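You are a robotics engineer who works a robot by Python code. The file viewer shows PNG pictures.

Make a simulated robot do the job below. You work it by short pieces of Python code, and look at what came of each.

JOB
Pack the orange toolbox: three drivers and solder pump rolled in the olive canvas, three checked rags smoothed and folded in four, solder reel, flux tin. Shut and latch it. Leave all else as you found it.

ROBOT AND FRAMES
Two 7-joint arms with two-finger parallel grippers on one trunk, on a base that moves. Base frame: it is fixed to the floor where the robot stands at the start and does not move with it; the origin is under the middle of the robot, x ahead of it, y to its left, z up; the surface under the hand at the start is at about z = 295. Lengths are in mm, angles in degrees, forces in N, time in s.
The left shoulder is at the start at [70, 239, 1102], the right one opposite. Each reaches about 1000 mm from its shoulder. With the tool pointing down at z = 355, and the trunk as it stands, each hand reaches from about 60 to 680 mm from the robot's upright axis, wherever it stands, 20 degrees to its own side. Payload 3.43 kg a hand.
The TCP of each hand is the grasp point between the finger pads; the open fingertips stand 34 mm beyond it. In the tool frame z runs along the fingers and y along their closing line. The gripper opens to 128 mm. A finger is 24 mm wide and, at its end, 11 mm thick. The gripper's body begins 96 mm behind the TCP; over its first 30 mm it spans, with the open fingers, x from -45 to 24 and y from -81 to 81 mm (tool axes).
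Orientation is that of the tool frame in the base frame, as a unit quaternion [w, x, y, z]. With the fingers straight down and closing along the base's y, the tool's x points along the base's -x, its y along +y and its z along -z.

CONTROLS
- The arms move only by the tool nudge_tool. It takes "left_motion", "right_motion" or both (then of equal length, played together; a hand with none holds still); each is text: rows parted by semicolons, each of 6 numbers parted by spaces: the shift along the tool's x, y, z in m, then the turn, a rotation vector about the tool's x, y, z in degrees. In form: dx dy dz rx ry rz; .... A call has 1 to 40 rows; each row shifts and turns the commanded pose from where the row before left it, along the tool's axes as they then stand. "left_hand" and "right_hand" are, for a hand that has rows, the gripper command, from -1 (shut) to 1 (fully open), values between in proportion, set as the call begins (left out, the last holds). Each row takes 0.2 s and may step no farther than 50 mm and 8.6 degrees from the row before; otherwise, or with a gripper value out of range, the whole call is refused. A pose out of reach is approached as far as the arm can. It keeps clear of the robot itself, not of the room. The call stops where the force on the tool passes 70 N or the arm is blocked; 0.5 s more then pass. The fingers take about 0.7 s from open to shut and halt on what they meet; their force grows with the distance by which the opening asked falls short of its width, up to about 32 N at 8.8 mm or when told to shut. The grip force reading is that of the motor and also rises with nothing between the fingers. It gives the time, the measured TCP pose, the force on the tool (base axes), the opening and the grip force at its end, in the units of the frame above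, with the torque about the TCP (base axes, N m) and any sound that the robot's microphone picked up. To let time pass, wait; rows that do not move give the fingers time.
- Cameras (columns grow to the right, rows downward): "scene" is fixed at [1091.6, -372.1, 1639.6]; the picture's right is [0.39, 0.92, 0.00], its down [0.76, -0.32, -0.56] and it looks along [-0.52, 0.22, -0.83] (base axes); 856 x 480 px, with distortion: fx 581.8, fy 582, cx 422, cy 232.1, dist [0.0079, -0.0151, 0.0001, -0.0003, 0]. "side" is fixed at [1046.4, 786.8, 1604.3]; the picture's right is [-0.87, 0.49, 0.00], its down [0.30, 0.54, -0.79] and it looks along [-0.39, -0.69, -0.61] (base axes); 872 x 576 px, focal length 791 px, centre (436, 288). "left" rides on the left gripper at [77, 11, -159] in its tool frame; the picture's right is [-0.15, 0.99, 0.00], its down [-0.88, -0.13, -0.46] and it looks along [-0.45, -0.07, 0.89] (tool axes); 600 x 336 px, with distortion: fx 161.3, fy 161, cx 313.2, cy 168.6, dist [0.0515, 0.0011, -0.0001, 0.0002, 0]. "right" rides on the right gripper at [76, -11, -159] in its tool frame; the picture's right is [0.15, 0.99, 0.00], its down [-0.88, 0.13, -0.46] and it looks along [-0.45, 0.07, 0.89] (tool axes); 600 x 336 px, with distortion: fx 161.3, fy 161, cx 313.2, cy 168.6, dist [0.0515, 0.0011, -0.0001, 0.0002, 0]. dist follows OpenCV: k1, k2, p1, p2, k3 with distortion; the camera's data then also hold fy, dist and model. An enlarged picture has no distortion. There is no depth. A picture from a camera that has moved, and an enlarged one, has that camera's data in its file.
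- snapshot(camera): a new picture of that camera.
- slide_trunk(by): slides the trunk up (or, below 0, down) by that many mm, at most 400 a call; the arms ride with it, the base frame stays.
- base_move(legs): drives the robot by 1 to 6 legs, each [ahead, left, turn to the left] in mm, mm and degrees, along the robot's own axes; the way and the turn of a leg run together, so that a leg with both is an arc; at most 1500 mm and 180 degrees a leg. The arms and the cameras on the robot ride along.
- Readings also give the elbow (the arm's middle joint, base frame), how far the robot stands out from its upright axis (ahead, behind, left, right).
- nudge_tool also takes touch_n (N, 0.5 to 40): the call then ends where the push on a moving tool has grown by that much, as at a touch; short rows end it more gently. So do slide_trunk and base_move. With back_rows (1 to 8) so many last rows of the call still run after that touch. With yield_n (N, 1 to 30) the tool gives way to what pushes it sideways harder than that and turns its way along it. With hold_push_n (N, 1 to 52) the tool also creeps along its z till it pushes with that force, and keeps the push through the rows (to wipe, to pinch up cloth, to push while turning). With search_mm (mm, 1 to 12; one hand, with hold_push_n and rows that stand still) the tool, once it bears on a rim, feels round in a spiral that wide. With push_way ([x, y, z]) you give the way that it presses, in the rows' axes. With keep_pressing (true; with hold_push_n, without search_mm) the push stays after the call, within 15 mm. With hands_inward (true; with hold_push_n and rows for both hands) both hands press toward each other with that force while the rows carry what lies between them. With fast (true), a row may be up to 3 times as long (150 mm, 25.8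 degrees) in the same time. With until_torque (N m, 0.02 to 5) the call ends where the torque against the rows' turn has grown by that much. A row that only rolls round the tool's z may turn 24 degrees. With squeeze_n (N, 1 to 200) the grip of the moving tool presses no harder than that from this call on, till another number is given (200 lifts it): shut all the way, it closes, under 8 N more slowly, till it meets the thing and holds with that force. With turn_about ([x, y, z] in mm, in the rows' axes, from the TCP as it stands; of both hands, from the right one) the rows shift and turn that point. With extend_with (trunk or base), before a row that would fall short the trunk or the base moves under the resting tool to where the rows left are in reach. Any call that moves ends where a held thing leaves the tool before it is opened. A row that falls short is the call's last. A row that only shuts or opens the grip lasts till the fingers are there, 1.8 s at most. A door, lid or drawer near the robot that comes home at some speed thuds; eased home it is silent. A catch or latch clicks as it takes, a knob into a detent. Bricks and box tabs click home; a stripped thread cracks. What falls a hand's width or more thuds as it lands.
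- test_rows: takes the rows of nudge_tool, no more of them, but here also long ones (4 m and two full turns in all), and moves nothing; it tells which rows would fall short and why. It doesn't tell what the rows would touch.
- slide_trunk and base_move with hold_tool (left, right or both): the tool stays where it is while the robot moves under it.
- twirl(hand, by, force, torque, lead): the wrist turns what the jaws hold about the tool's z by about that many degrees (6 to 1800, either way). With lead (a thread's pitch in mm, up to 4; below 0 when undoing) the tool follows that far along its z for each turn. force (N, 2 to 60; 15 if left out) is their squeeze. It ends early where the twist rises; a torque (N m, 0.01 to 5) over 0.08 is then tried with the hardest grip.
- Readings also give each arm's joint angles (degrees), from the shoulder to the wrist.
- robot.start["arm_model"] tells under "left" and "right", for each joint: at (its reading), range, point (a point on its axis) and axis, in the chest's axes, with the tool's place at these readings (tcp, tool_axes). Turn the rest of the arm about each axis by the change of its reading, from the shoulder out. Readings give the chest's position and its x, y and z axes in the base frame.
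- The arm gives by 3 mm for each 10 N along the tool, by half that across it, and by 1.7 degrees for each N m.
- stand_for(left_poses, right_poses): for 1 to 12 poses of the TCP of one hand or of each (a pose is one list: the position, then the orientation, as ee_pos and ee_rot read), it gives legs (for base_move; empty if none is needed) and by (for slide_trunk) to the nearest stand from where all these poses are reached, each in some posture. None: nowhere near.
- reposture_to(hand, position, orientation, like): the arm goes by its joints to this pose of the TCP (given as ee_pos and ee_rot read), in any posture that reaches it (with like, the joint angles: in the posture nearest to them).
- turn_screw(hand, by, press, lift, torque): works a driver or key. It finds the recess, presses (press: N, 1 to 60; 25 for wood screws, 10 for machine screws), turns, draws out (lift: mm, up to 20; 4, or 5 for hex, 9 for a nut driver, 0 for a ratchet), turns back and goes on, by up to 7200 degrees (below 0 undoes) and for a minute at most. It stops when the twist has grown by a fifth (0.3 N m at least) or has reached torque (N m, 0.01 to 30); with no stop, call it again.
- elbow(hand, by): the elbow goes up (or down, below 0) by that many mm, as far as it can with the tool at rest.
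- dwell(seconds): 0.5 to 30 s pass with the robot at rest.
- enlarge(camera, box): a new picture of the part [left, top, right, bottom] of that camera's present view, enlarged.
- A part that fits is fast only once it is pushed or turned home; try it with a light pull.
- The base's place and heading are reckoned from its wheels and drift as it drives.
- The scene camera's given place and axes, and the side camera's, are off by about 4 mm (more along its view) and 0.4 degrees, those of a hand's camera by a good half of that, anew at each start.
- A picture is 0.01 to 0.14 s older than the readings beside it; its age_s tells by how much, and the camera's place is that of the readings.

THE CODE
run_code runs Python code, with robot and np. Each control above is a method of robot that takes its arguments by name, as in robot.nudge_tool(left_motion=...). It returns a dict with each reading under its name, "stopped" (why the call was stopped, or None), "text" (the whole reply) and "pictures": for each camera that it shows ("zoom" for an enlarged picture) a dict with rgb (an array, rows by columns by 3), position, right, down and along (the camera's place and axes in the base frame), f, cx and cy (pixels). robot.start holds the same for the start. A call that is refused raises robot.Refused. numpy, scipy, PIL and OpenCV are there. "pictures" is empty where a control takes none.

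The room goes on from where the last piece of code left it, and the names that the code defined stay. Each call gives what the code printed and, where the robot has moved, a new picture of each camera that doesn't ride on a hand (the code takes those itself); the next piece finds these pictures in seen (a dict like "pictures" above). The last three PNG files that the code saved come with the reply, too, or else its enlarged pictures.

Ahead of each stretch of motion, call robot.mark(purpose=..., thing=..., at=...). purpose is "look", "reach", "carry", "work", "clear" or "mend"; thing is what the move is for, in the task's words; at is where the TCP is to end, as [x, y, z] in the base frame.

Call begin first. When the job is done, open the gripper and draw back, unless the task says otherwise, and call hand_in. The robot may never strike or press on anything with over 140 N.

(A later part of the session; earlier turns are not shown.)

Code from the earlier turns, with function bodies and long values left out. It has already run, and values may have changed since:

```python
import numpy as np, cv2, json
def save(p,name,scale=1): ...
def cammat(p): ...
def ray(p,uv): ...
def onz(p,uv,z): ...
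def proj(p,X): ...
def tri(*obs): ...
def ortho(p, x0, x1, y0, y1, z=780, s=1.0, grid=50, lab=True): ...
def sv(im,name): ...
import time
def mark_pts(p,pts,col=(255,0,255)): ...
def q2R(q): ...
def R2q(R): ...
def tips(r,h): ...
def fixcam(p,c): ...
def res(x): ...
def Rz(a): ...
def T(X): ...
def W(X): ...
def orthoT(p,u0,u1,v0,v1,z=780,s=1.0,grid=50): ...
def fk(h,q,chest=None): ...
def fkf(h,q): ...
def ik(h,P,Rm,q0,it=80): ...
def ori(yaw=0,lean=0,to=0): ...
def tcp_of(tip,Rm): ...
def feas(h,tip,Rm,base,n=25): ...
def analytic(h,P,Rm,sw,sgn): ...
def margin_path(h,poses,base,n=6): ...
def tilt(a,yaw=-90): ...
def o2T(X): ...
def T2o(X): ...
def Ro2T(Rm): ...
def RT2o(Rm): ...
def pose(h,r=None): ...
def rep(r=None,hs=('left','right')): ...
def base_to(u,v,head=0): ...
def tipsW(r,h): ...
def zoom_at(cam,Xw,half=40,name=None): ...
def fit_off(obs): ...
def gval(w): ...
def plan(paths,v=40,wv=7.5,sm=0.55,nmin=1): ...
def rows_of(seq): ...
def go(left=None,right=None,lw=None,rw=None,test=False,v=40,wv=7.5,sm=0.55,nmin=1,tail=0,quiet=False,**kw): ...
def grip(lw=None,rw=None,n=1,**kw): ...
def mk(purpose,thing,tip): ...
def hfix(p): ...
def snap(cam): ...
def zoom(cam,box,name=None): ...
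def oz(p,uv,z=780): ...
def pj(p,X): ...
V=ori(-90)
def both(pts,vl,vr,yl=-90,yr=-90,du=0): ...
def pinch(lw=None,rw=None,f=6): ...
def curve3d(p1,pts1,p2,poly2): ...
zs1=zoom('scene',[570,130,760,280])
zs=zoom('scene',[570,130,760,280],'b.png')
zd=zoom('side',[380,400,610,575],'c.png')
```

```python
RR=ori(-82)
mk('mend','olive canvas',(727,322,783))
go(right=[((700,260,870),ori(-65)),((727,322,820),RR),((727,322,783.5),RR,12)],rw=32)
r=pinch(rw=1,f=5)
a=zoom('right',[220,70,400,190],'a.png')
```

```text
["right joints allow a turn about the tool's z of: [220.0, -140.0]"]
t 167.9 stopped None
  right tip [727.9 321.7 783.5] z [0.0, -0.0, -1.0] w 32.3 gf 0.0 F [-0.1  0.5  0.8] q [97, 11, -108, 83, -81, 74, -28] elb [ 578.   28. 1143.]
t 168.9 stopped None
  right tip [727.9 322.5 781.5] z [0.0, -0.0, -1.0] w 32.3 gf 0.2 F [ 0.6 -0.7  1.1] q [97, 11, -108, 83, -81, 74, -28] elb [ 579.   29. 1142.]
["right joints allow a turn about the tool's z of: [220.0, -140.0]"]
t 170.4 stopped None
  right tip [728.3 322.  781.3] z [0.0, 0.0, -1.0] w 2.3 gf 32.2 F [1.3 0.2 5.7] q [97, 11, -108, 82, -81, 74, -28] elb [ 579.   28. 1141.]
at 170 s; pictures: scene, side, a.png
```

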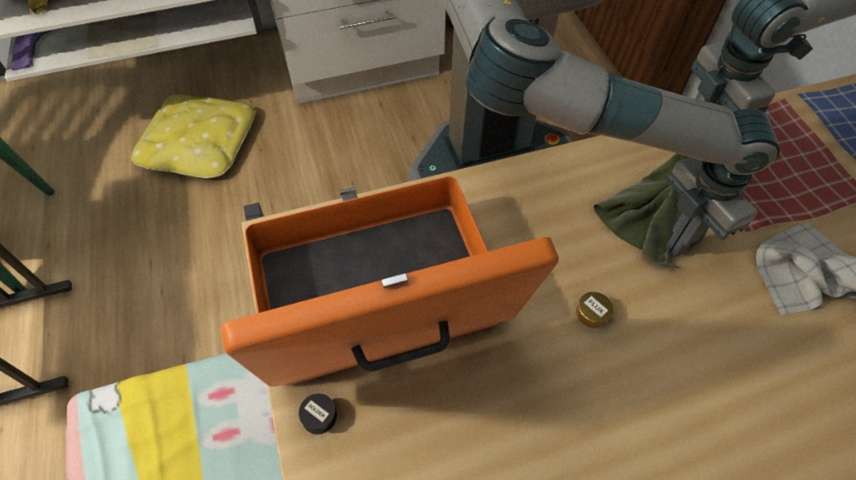

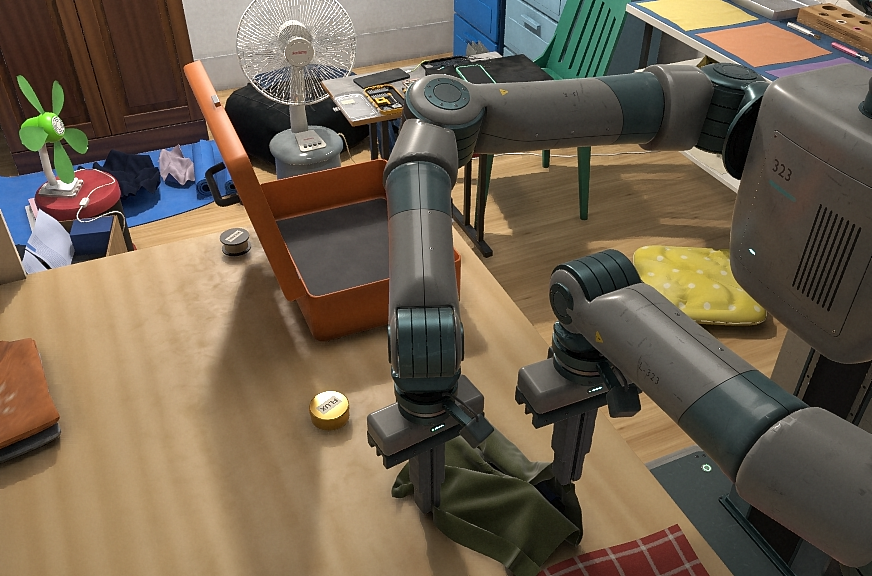

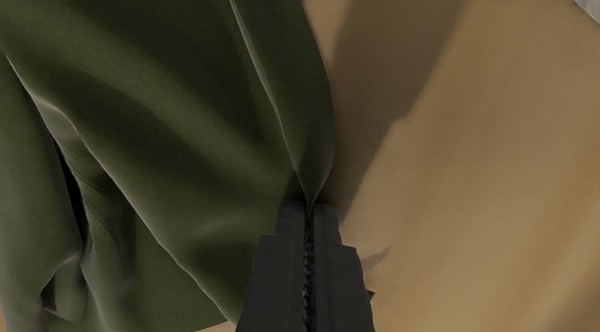

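```python
go(left=[((555,410,840),V),((522,412,805),V)],right=[((748,285,795),ori(-86)),((768,245,792),V)],v=10,touch_n=4)
zs=zoom('scene',[540,110,780,310],'b.png');zd=zoom('side',[340,370,660,575],'c.png');a=zoom('right',[100,20,380,200]);b=zoom('left',[240,80,520,260]);sv(np.vstack([a['rgb'],b['rgb']]),'a.png')
```

```text
["left joints allow a turn about the tool's z of: [170.0, -170.0]", "right joints allow a turn about the tool's z of: [220.0, -140.0]", "stopped in row 8 (right hand): the force on the tool changed by as much as was asked; the commanded pose now lies on the row's line, as far along as the tool got"]
t 173.5 stopped stopped in row 8 (right hand): the force on the tool changed by as much as was asked; the commanded pose now lies on the row's line, as far along as the tool got
  left tip [550.9 410.5 833.8] z [0.01, 0.0, -1.0] w 3.8 gf 5.4 F [ 1.5 -0.6 -0.8] q [96, 30, -96, 125, 92, -85, 4] elb [ 536.  746. 1136.]
  right tip [749.7 279.5 792.3] z [-0.0, 0.0, -1.0] w 2.3 gf 32.0 F [-1.8  0.6 -0.7] q [97, 15, -108, 81, -80, 75, -29] elb [ 574.   -2. 1145.]
at 174 s; pictures: scene, side, b.png, c.png, a.png
```

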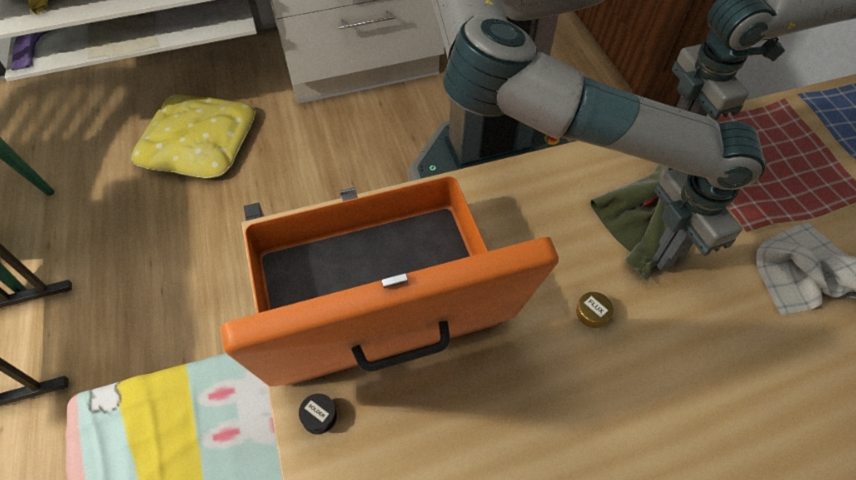

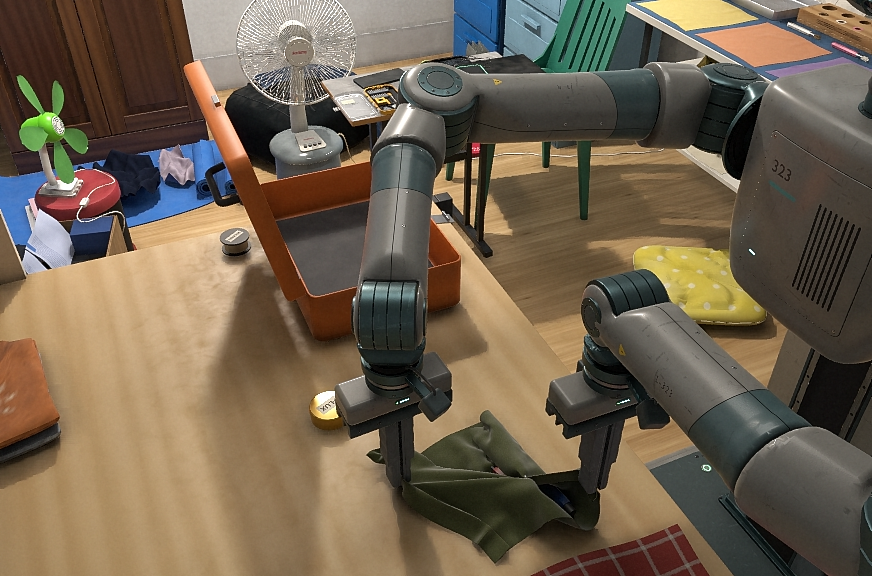

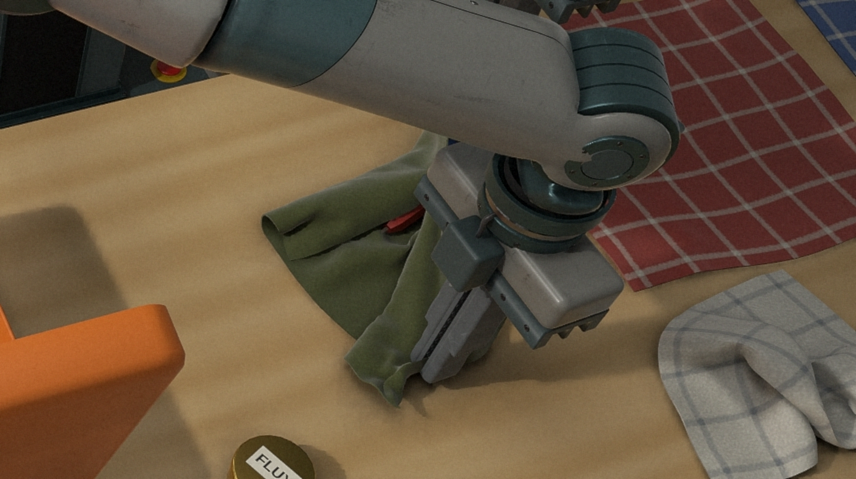

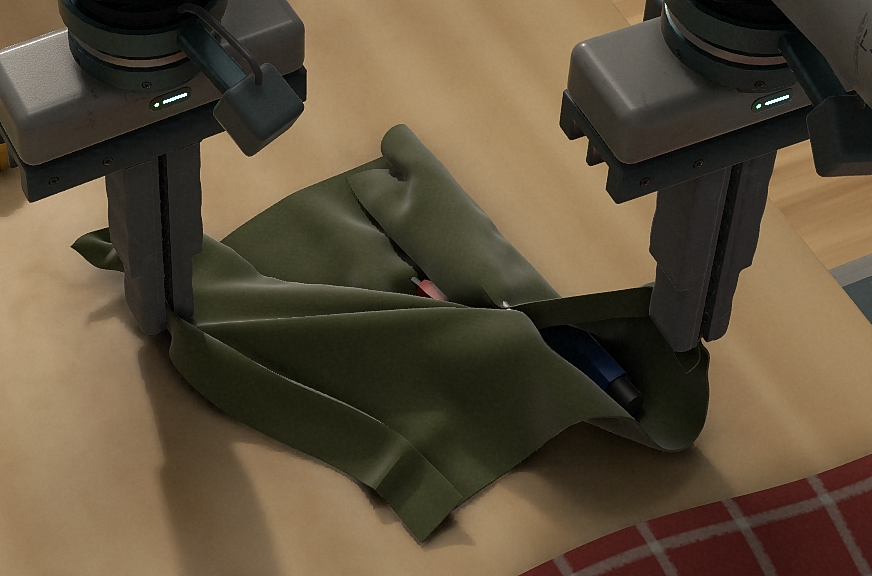

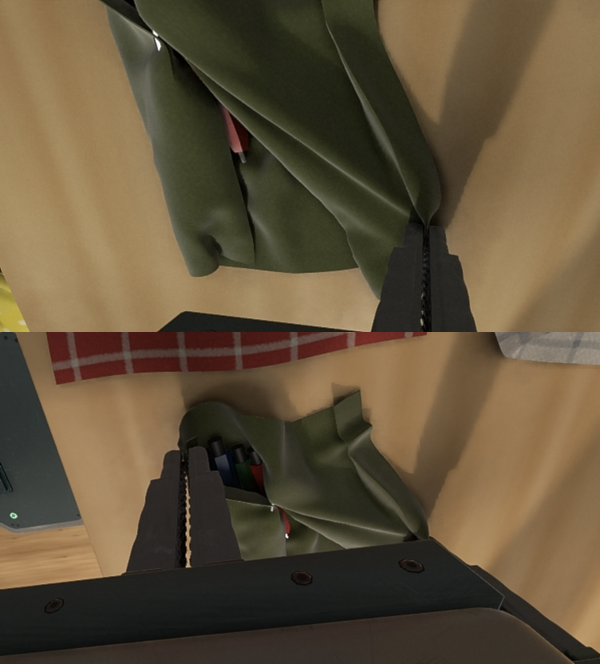

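```python
go(left=[((568,422,818),V)],right=[((748,280,785),None)],v=8,sm=0.2,quiet=True)
go(right=[((748,278,800),None,8),((700,200,850),V,30),((640,160,850),V,30)],rw=32)
zs=zoom('scene',[575,165,685,240],'b.png');zd=zoom('side',[450,395,570,520],'c.png');a=zoom('right',[250,0,390,130],'a.png')
```

```text
["left joints allow a turn about the tool's z of: [170.0, -170.0]", "right joints allow a turn about the tool's z of: [210.0, -140.0]"]
["right joints allow a turn about the tool's z of: [190.0, -150.0]"]
t 177.4 stopped None
  right tip [640.1 160.2 850.2] z [-0.0, -0.0, -1.0] w 32.3 gf 0.0 F [-0.8 -0.6 -0.4] q [106, 36, -109, 112, -81, 77, -17] elb [ 510. -144. 1194.]
at 180 s; pictures: scene, side, b.png, c.png, a.png
```

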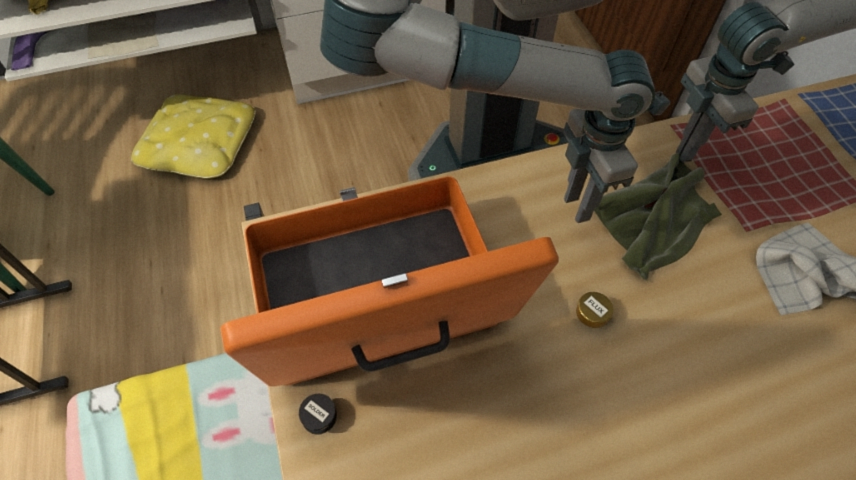

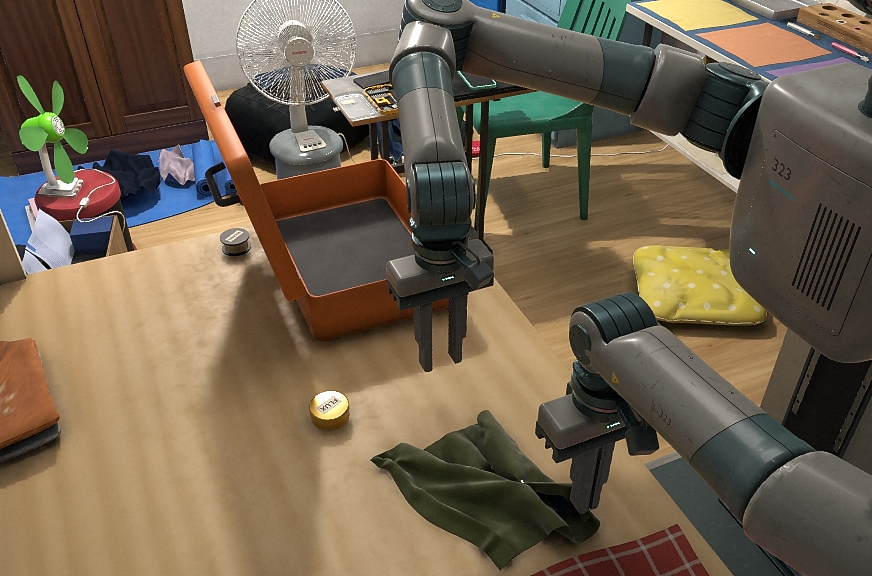

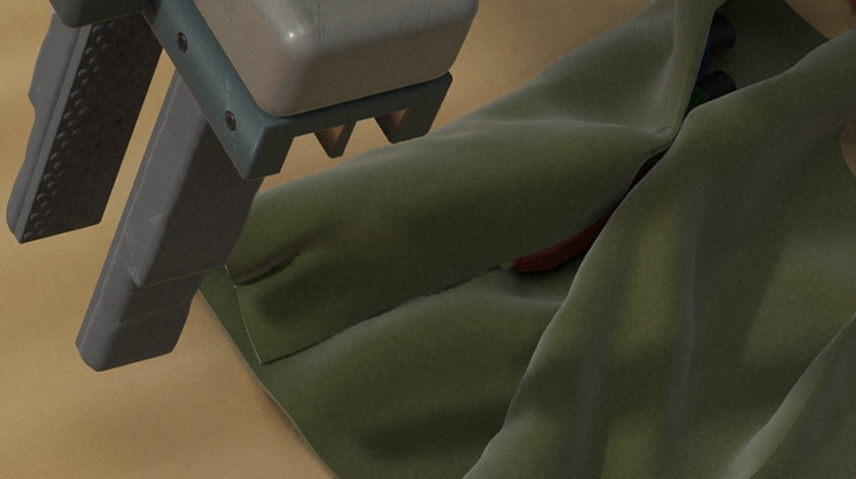

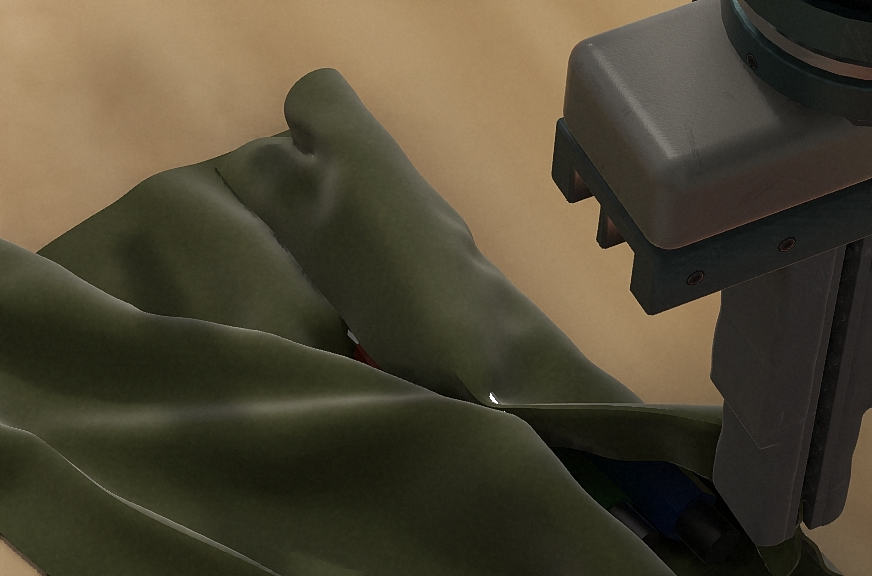

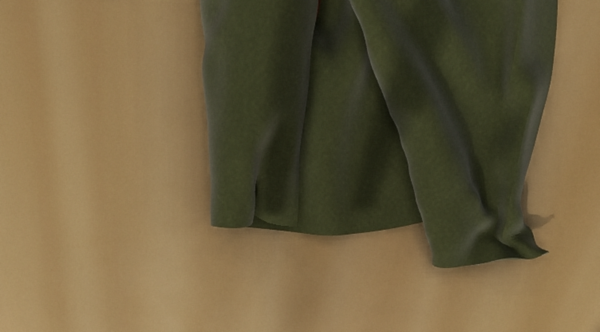

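```python
print('corner',T(tri((zs,(260,362)),(zd,(216,168)),(a,(297,225)))[0]))
print('ridge end',T(tri((zs,(236,283)),(zd,(287,115)),(a,(253,226)))[0]))
print('fold end',oz(a,(212,226),790),'stitch',T(tri((zs,(672,130)),(zd,(496,404)))[0]),'red neck',T(tri((zs,(512,265)),(zd,(355,343)))[0]))
sv(orthoT(a,570,770,200,350,z=788,s=4,grid=10),'a.png')
```

```text
corner [637.8 231.1 780.3]
ridge end [615.6 229.4 791.7]
fold end [593.9 224.6 790. ] stitch [616.6 361.7 811.7] red neck [631.9 310.9 787.2]
at 180 s; pictures: a.png
```

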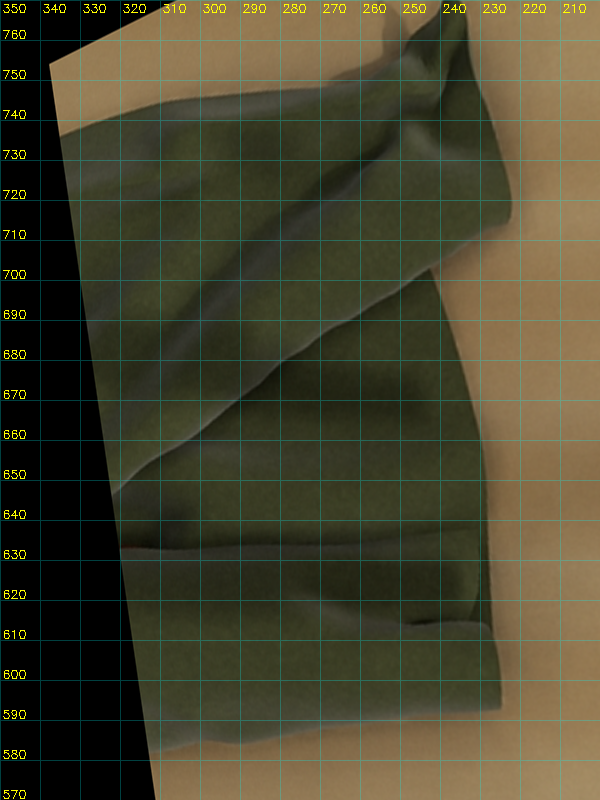

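```python
mk('mend','olive canvas',(617,232,784.5))
go(right=[((617,228,820),V,25),((617,232,803),V,15)],rw=27,quiet=True)
go(right=[((617,232,784.3),V)],v=6,sm=0,touch_n=3)
r=grip(rw=0,n=2)
if r['right_gripper_width']>0.8:
    go(right=[((610,233,818),V,9),((585,238,835),V,10),((555,245,822),V,10)])
zs=zoom('scene',[560,140,720,250],'b.png');zd=zoom('side',[450,385,620,540],'c.png');a=zoom('right',[230,20,430,180],'a.png')
```

```text
["right joints allow a turn about the tool's z of: [180.0, -160.0]"]
["right joints allow a turn about the tool's z of: [180.0, -160.0]"]
t 184.1 stopped None
  right tip [616.5 232.1 784.8] z [-0.01, 0.0, -1.0] w 27.3 gf 0.0 F [ 0.  -0.2  0.4] q [100, 26, -110, 112, -87, 72, -6] elb [ 548.  -84. 1161.]
["right joints allow a turn about the tool's z of: [180.0, -160.0]"]
t 189.8 stopped None
  right tip [617.  231.6 785.1] z [0.0, -0.0, -1.0] w 6.1 gf 8.0 F [-1.1 -0.7 -0.6] q [100, 26, -110, 112, -88, 72, -6] elb [ 548.  -84. 1161.]
["right joints allow a turn about the tool's z of: [170.0, -170.0]"]
t 192.7 stopped None
  right tip [555.8 245.2 821.9] z [-0.01, 0.0, -1.0] w 6.1 gf 7.9 F [-0.3 -0.9 -0.8] q [104, 26, -108, 122, -85, 73, 4] elb [ 544.  -79. 1190.]
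at 193 s; pictures: scene, side, b.png, c.png, a.png
```

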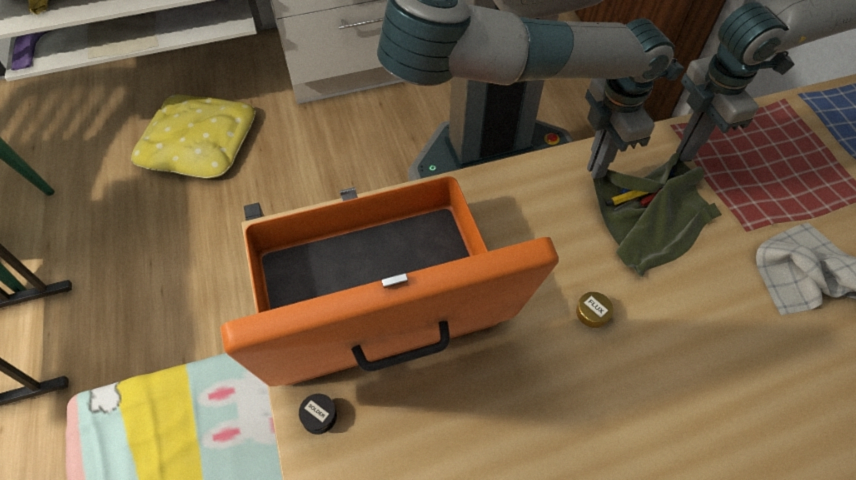

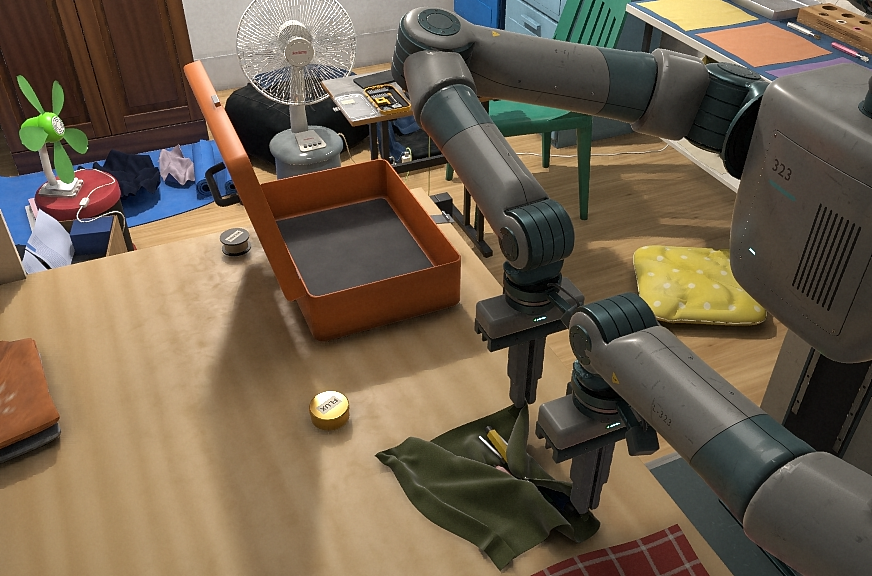

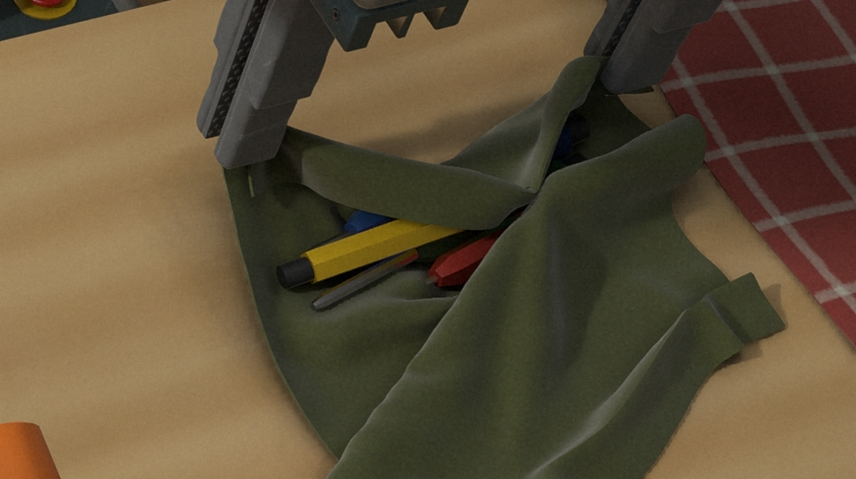

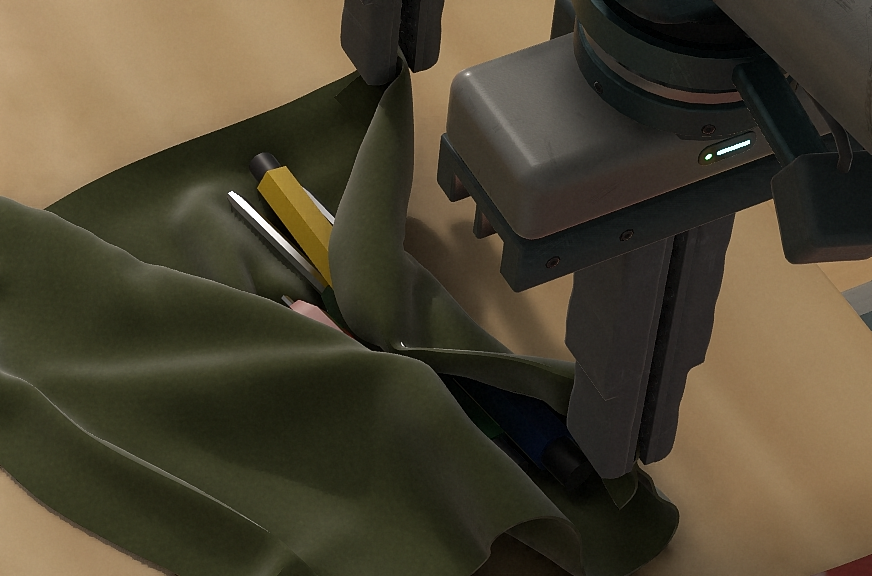

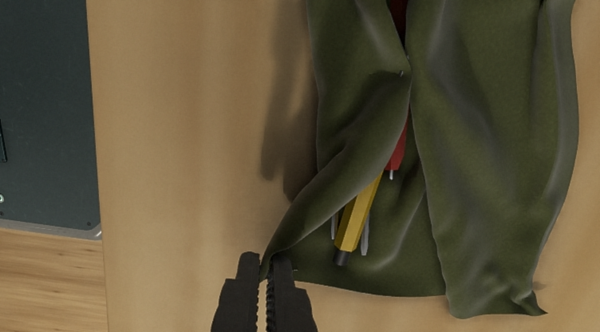

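```python
go(right=[((540,250,790),V)],v=10,sm=0.3,quiet=True)
go(right=[((536,248,805),V,8),((570,225,845),V,20)],rw=30)
zs=zoom('scene',[570,150,680,230],'b.png');zd=zoom('side',[460,395,570,500],'c.png');a=zoom('right',[290,20,410,140],'a.png')
```

```text
["right joints allow a turn about the tool's z of: [160.0, -180.0]"]
["right joints allow a turn about the tool's z of: [190.0, -170.0]"]
t 196.0 stopped None
  right tip [569.7 224.8 844.9] z [0.0, 0.01, -1.0] w 30.0 gf 0.0 F [-0.8 -0.9 -0.4] q [107, 29, -108, 122, -82, 74, 0] elb [ 530. -103. 1202.]
at 196 s; pictures: scene, side, b.png, c.png, a.png
```

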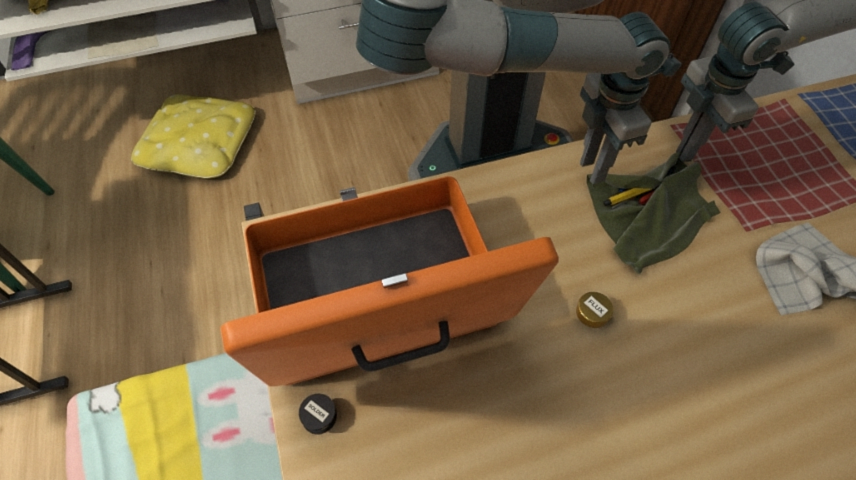

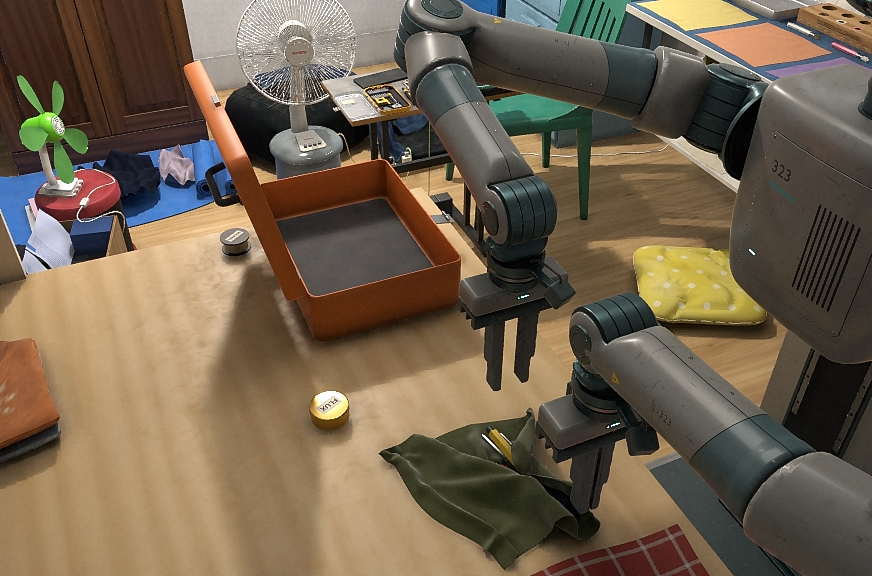

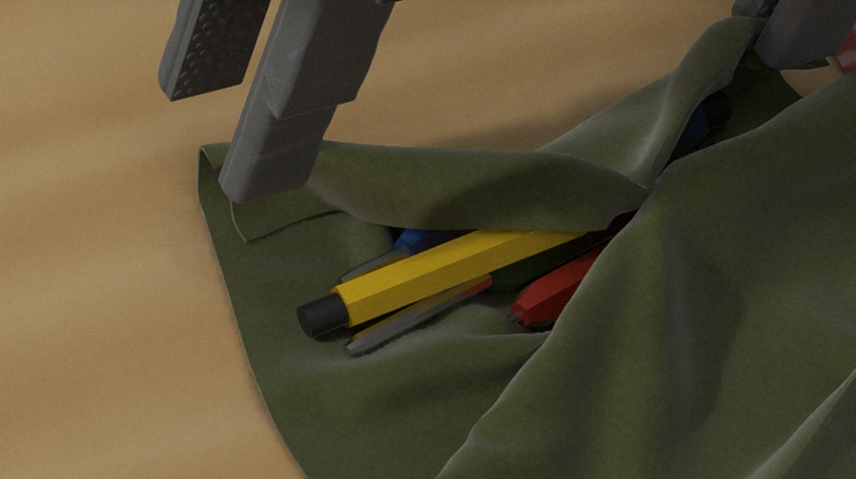

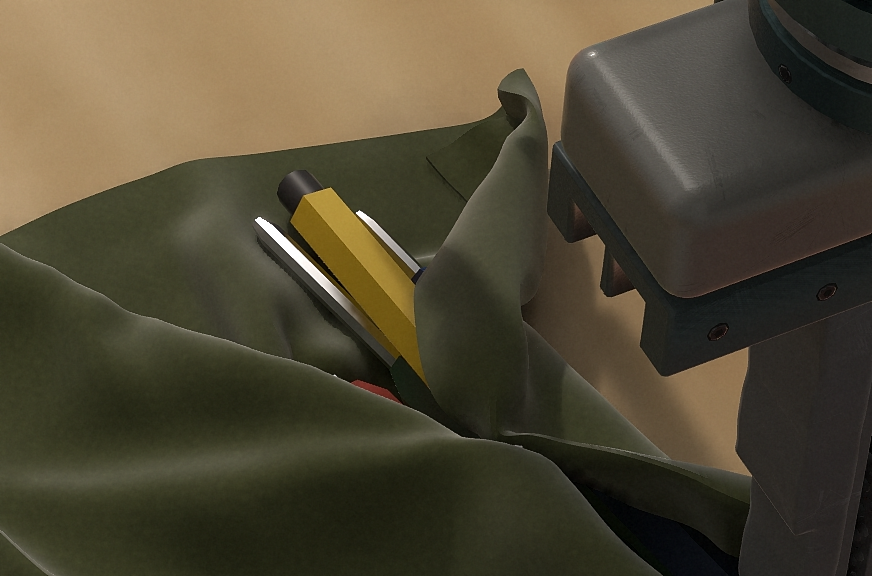

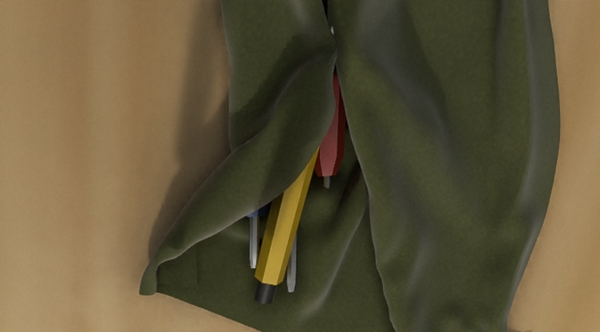

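```python
yb=T(tri((zs,(306,320)),(zd,(294,184)),(a,(263,300)))[0]);yc=T(tri((zs,(341,307)),(zd,(311,208)),(a,(268,279)))[0]);print(yb,yc)
print(curve3d(a,[(296,195),(283,235)],zs,[(341,307),(450,265),(560,228)]))
print('green tip',T(tri((zs,(349,349)),(zd,(257,220)),(a,(291,291)))[0]),'pump tip',T(tri((zs,(341,279)),(zd,(358,213)),(a,(253,267)))[0]),'red neck',T(tri((zs,(519,314)),(a,(327,177)))[0]))
```

```text
[604.4 247.1 787.2] [604.7 258.2 789.6]
[([606.0, 300.0, 800.0], 0.1), ([605.0, 282.0, 795.0], 0.2)]
green tip [618.3 254.2 787.4] pump tip [595.1 263.4 789.5] red neck [622.  310.2 787. ]
at 196 s; pictures: none, as the robot has not moved
```

```python
mk('mend','yellow driver',(605,276,791.5))
go(left=[((590,428,815),V,10),((592,430,815),V)],right=[((604,272,825),V,20),((605,276,805),V,15)],rw=23,quiet=True)
go(right=[((605,276,791),V)],v=5,sm=0,touch_n=3)
r=grip(rw=0,n=2)
a=zoom('right',[250,60,390,180],'a.png')
if 10<r['right_gripper_width']<19:
    p,_=pose('right')
    go(right=[((p[0],p[1]-15,p[2]+4),V),((p[0]-2,p[1]-85,p[2]+8),V)],v=6,sm=0.2,touch_n=7)
zs=zoom('scene',[540,130,720,250],'b.png');zd=zoom('side',[440,360,620,540],'c.png');a=zoom('right',[230,0,430,160],'a.png')
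```

```text
["left joints allow a turn about the tool's z of: [160.0, -170.0]", "right joints allow a turn about the tool's z of: [190.0, -170.0]"]
["right joints allow a turn about the tool's z of: [170.0, -170.0]", "stopped in row 3 (right hand): the force on the tool changed by as much as was asked; the commanded pose now lies on the row's line, as far along as the tool got"]
t 199.4 stopped stopped in row 3 (right hand): the force on the tool changed by as much as was asked; the commanded pose now lies on the row's line, as far along as the tool got
  right tip [604.7 275.7 791.9] z [0.0, -0.0, -1.0] w 23.1 gf 0.0 F [-1.1 -0.7  1.1] q [101, 21, -110, 112, -86, 72, -1] elb [ 560.  -43. 1168.]
["right joints allow a turn about the tool's z of: [170.0, -170.0]"]
t 200.4 stopped None
  right tip [604.8 276.1 792.2] z [0.0, -0.0, -1.0] w 13.7 gf 32.2 F [-0.2 -0.6  0.3] q [101, 20, -110, 112, -86, 72, -1] elb [ 561.  -42. 1168.]
["right joints allow a turn about the tool's z of: [180.0, -160.0]"]
t 204.5 stopped None
  right tip [602.8 190.3 799. ] z [0.0, 0.0, -1.0] w 13.7 gf 31.9 F [-0.5  3.8 -0.7] q [102, 33, -111, 118, -88, 73, -7] elb [ 526. -126. 1169.]
at 205 s; pictures: scene, side, b.png, c.png, a.png
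```

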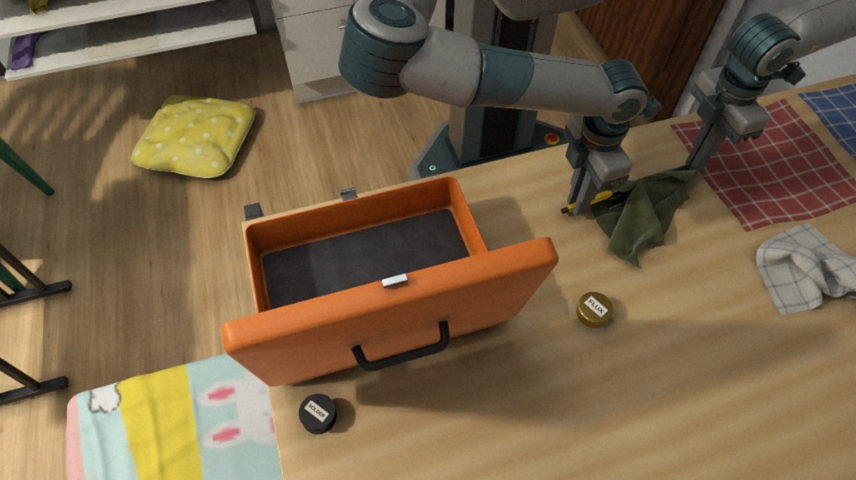

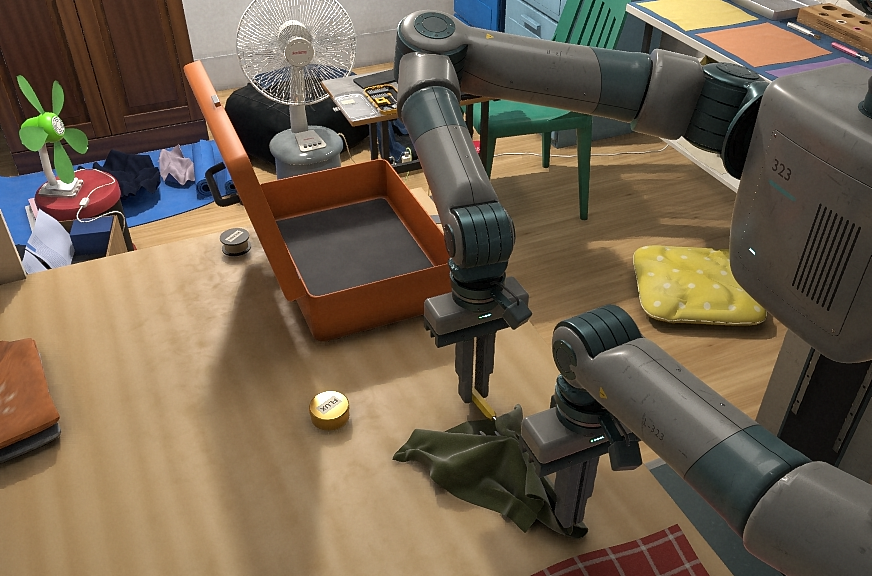

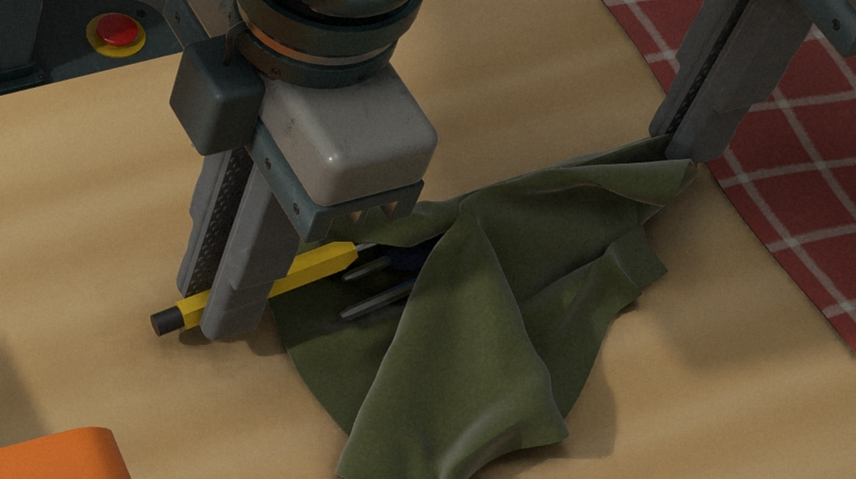

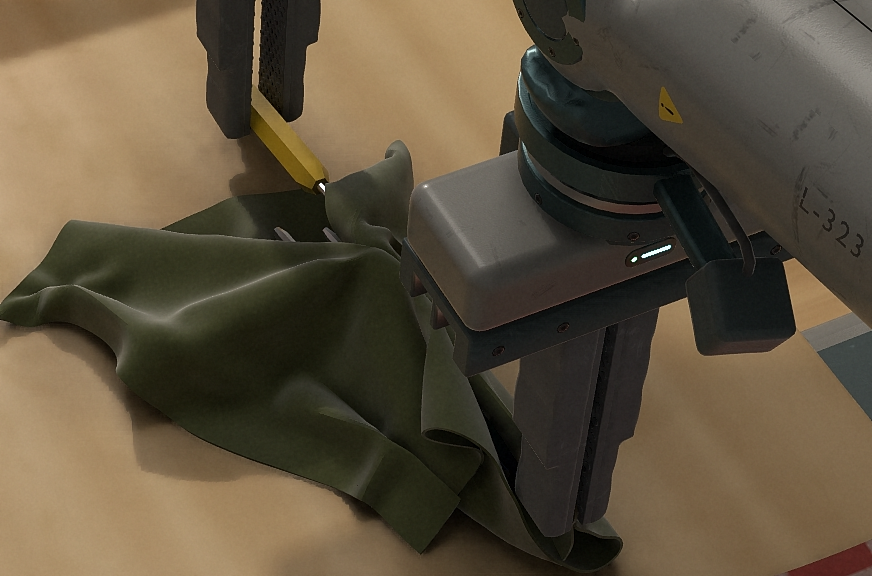

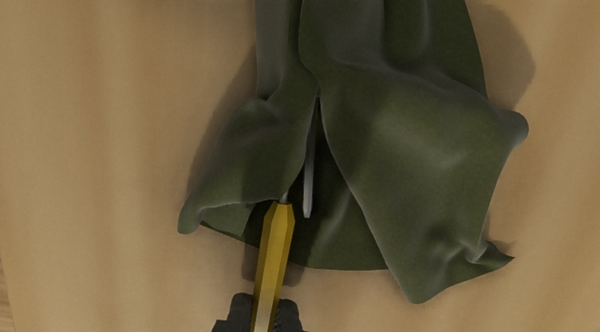

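```python
a=zoom('right',[305,25,365,105],'a.png');zs=zoom('scene',[600,160,700,215],'b.png');b=zoom('left',[250,110,370,230],'c.png');rep()
print(pj(a,[(603,311,815)]),pj(zs,[(603,311,815)]))
```

```text
t 204.5 stopped None
  left tip [592.2 429.2 814.4] z [0.0, 0.0, -1.0] w 3.4 gf 3.7 F [-0.3 -2.8  0.2] q [93, 32, -97, 119, 90, -84, -4] elb [ 529.  760. 1120.]
  right tip [602.8 190.3 799. ] z [0.0, 0.0, -1.0] w 13.7 gf 31.9 F [-0.5  3.8 -0.7] q [102, 33, -111, 118, -88, 73, -7] elb [ 526. -126. 1169.]
[[293.8   7.4]] [[341.2 217.5]]
at 205 s; pictures: a.png, b.png, c.png
```

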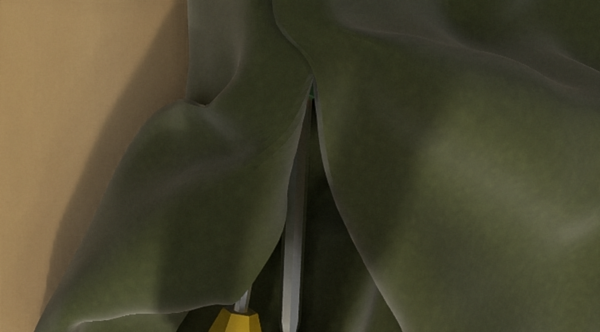

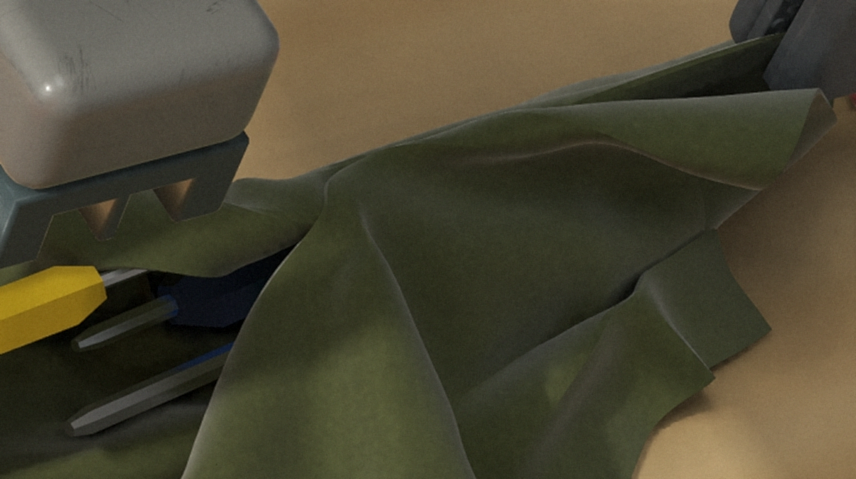

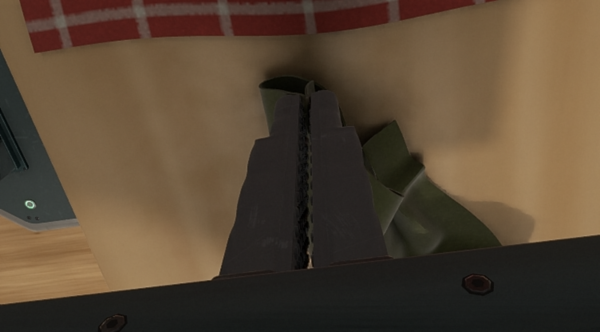

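```python
grip(lw=0,n=1)
go(right=[((601,160,800),V)],v=4,sm=0,touch_n=7)
rep()
zs=zoom('scene',[540,130,720,250],'b.png');a=zoom('right',[260,0,400,120],'a.png')
```

```text
["left joints allow a turn about the tool's z of: [160.0, -170.0]"]
t 204.9 stopped None
  left tip [592.3 429.1 814.4] z [0.0, 0.0, -1.0] w 3.4 gf 4.4 F [-0.2 -2.8 -0.2] q [93, 32, -97, 119, 90, -84, -4] elb [ 529.  760. 1120.]
["right joints allow a turn about the tool's z of: [180.0, -160.0]"]
t 207.1 stopped None
  right tip [601.1 159.4 799.2] z [-0.01, 0.01, -1.0] w 13.7 gf 32.4 F [0.8 1.1 0.2] q [103, 37, -112, 119, -87, 73, -10] elb [ 510. -153. 1169.]
t 207.1 stopped None
  left tip [592.1 429.7 814.3] z [0.0, 0.0, -1.0] w 3.4 gf 3.6 F [-0.5 -0.6  0. ] q [94, 32, -97, 119, 90, -84, -4] elb [ 529.  761. 1120.]
  right tip [601.1 159.4 799.2] z [-0.01, 0.01, -1.0] w 13.7 gf 32.4 F [0.8 1.1 0.2] q [103, 37, -112, 119, -87, 73, -10] elb [ 510. -153. 1169.]
at 208 s; pictures: scene, side, b.png, a.png
```

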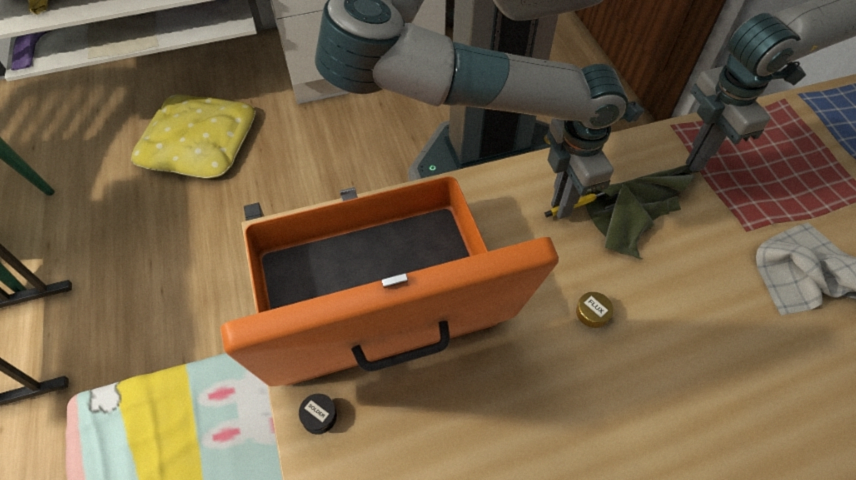

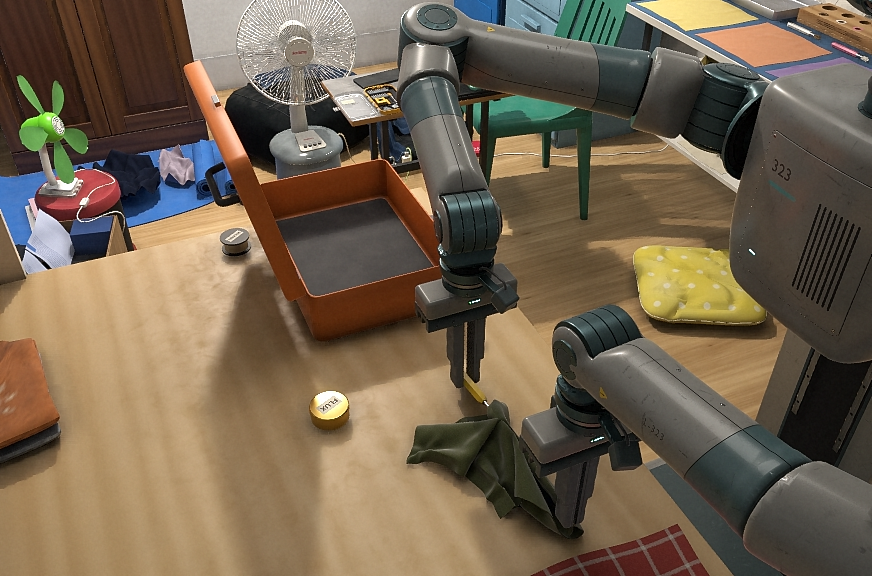

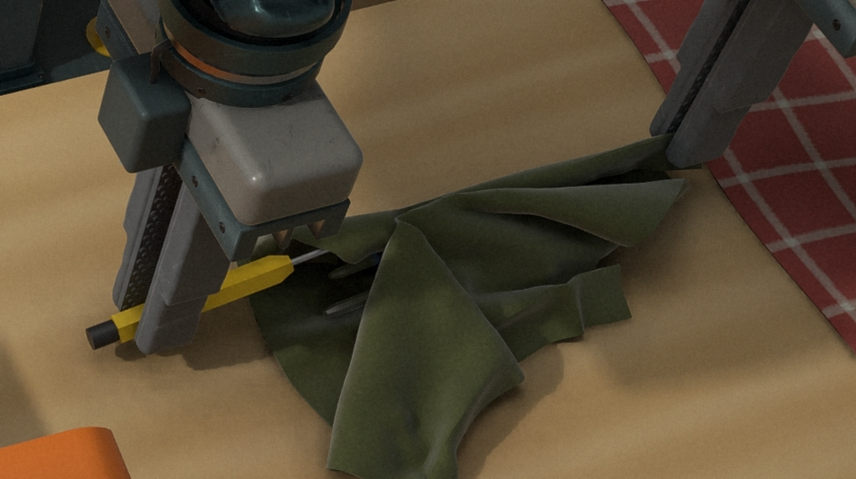

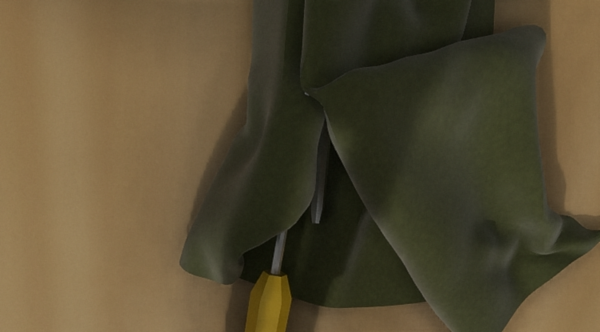

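```python
RL=ori(-90,20,90)
go(left=[((578,425,795),V)],v=10,sm=0.3,quiet=True)
go(left=[((576,428,812),V,8),((598,375,860),RL,25)],lw=40,quiet=True)
zs=zoom('scene',[580,150,720,240],'b.png');zd=zoom('side',[450,390,600,540],'c.png');a=zoom('right',[280,0,400,90]);b=zoom('left',[230,90,390,210]);sv(np.vstack([a['rgb'],b['rgb']]),'a.png');rep()
```

```text
["left joints allow a turn about the tool's z of: [170.0, -170.0]"]
["left joints allow a turn about the tool's z of: [160.0, -180.0]"]
t 210.7 stopped None
  left tip [598.8 375.3 860.3] z [-0.0, -0.34, -0.94] w 40.3 gf 0.0 F [ 0.3  0.2 -0.8] q [90, 38, -87, 119, 94, -73, -10] elb [ 509.  795. 1102.]
  right tip [601.2 159.4 799.2] z [-0.01, 0.01, -1.0] w 13.7 gf 32.1 F [ 0.5  0.2 -0.3] q [103, 37, -112, 119, -87, 73, -10] elb [ 510. -153. 1169.]
at 211 s; pictures: scene, side, b.png, c.png, a.png
```

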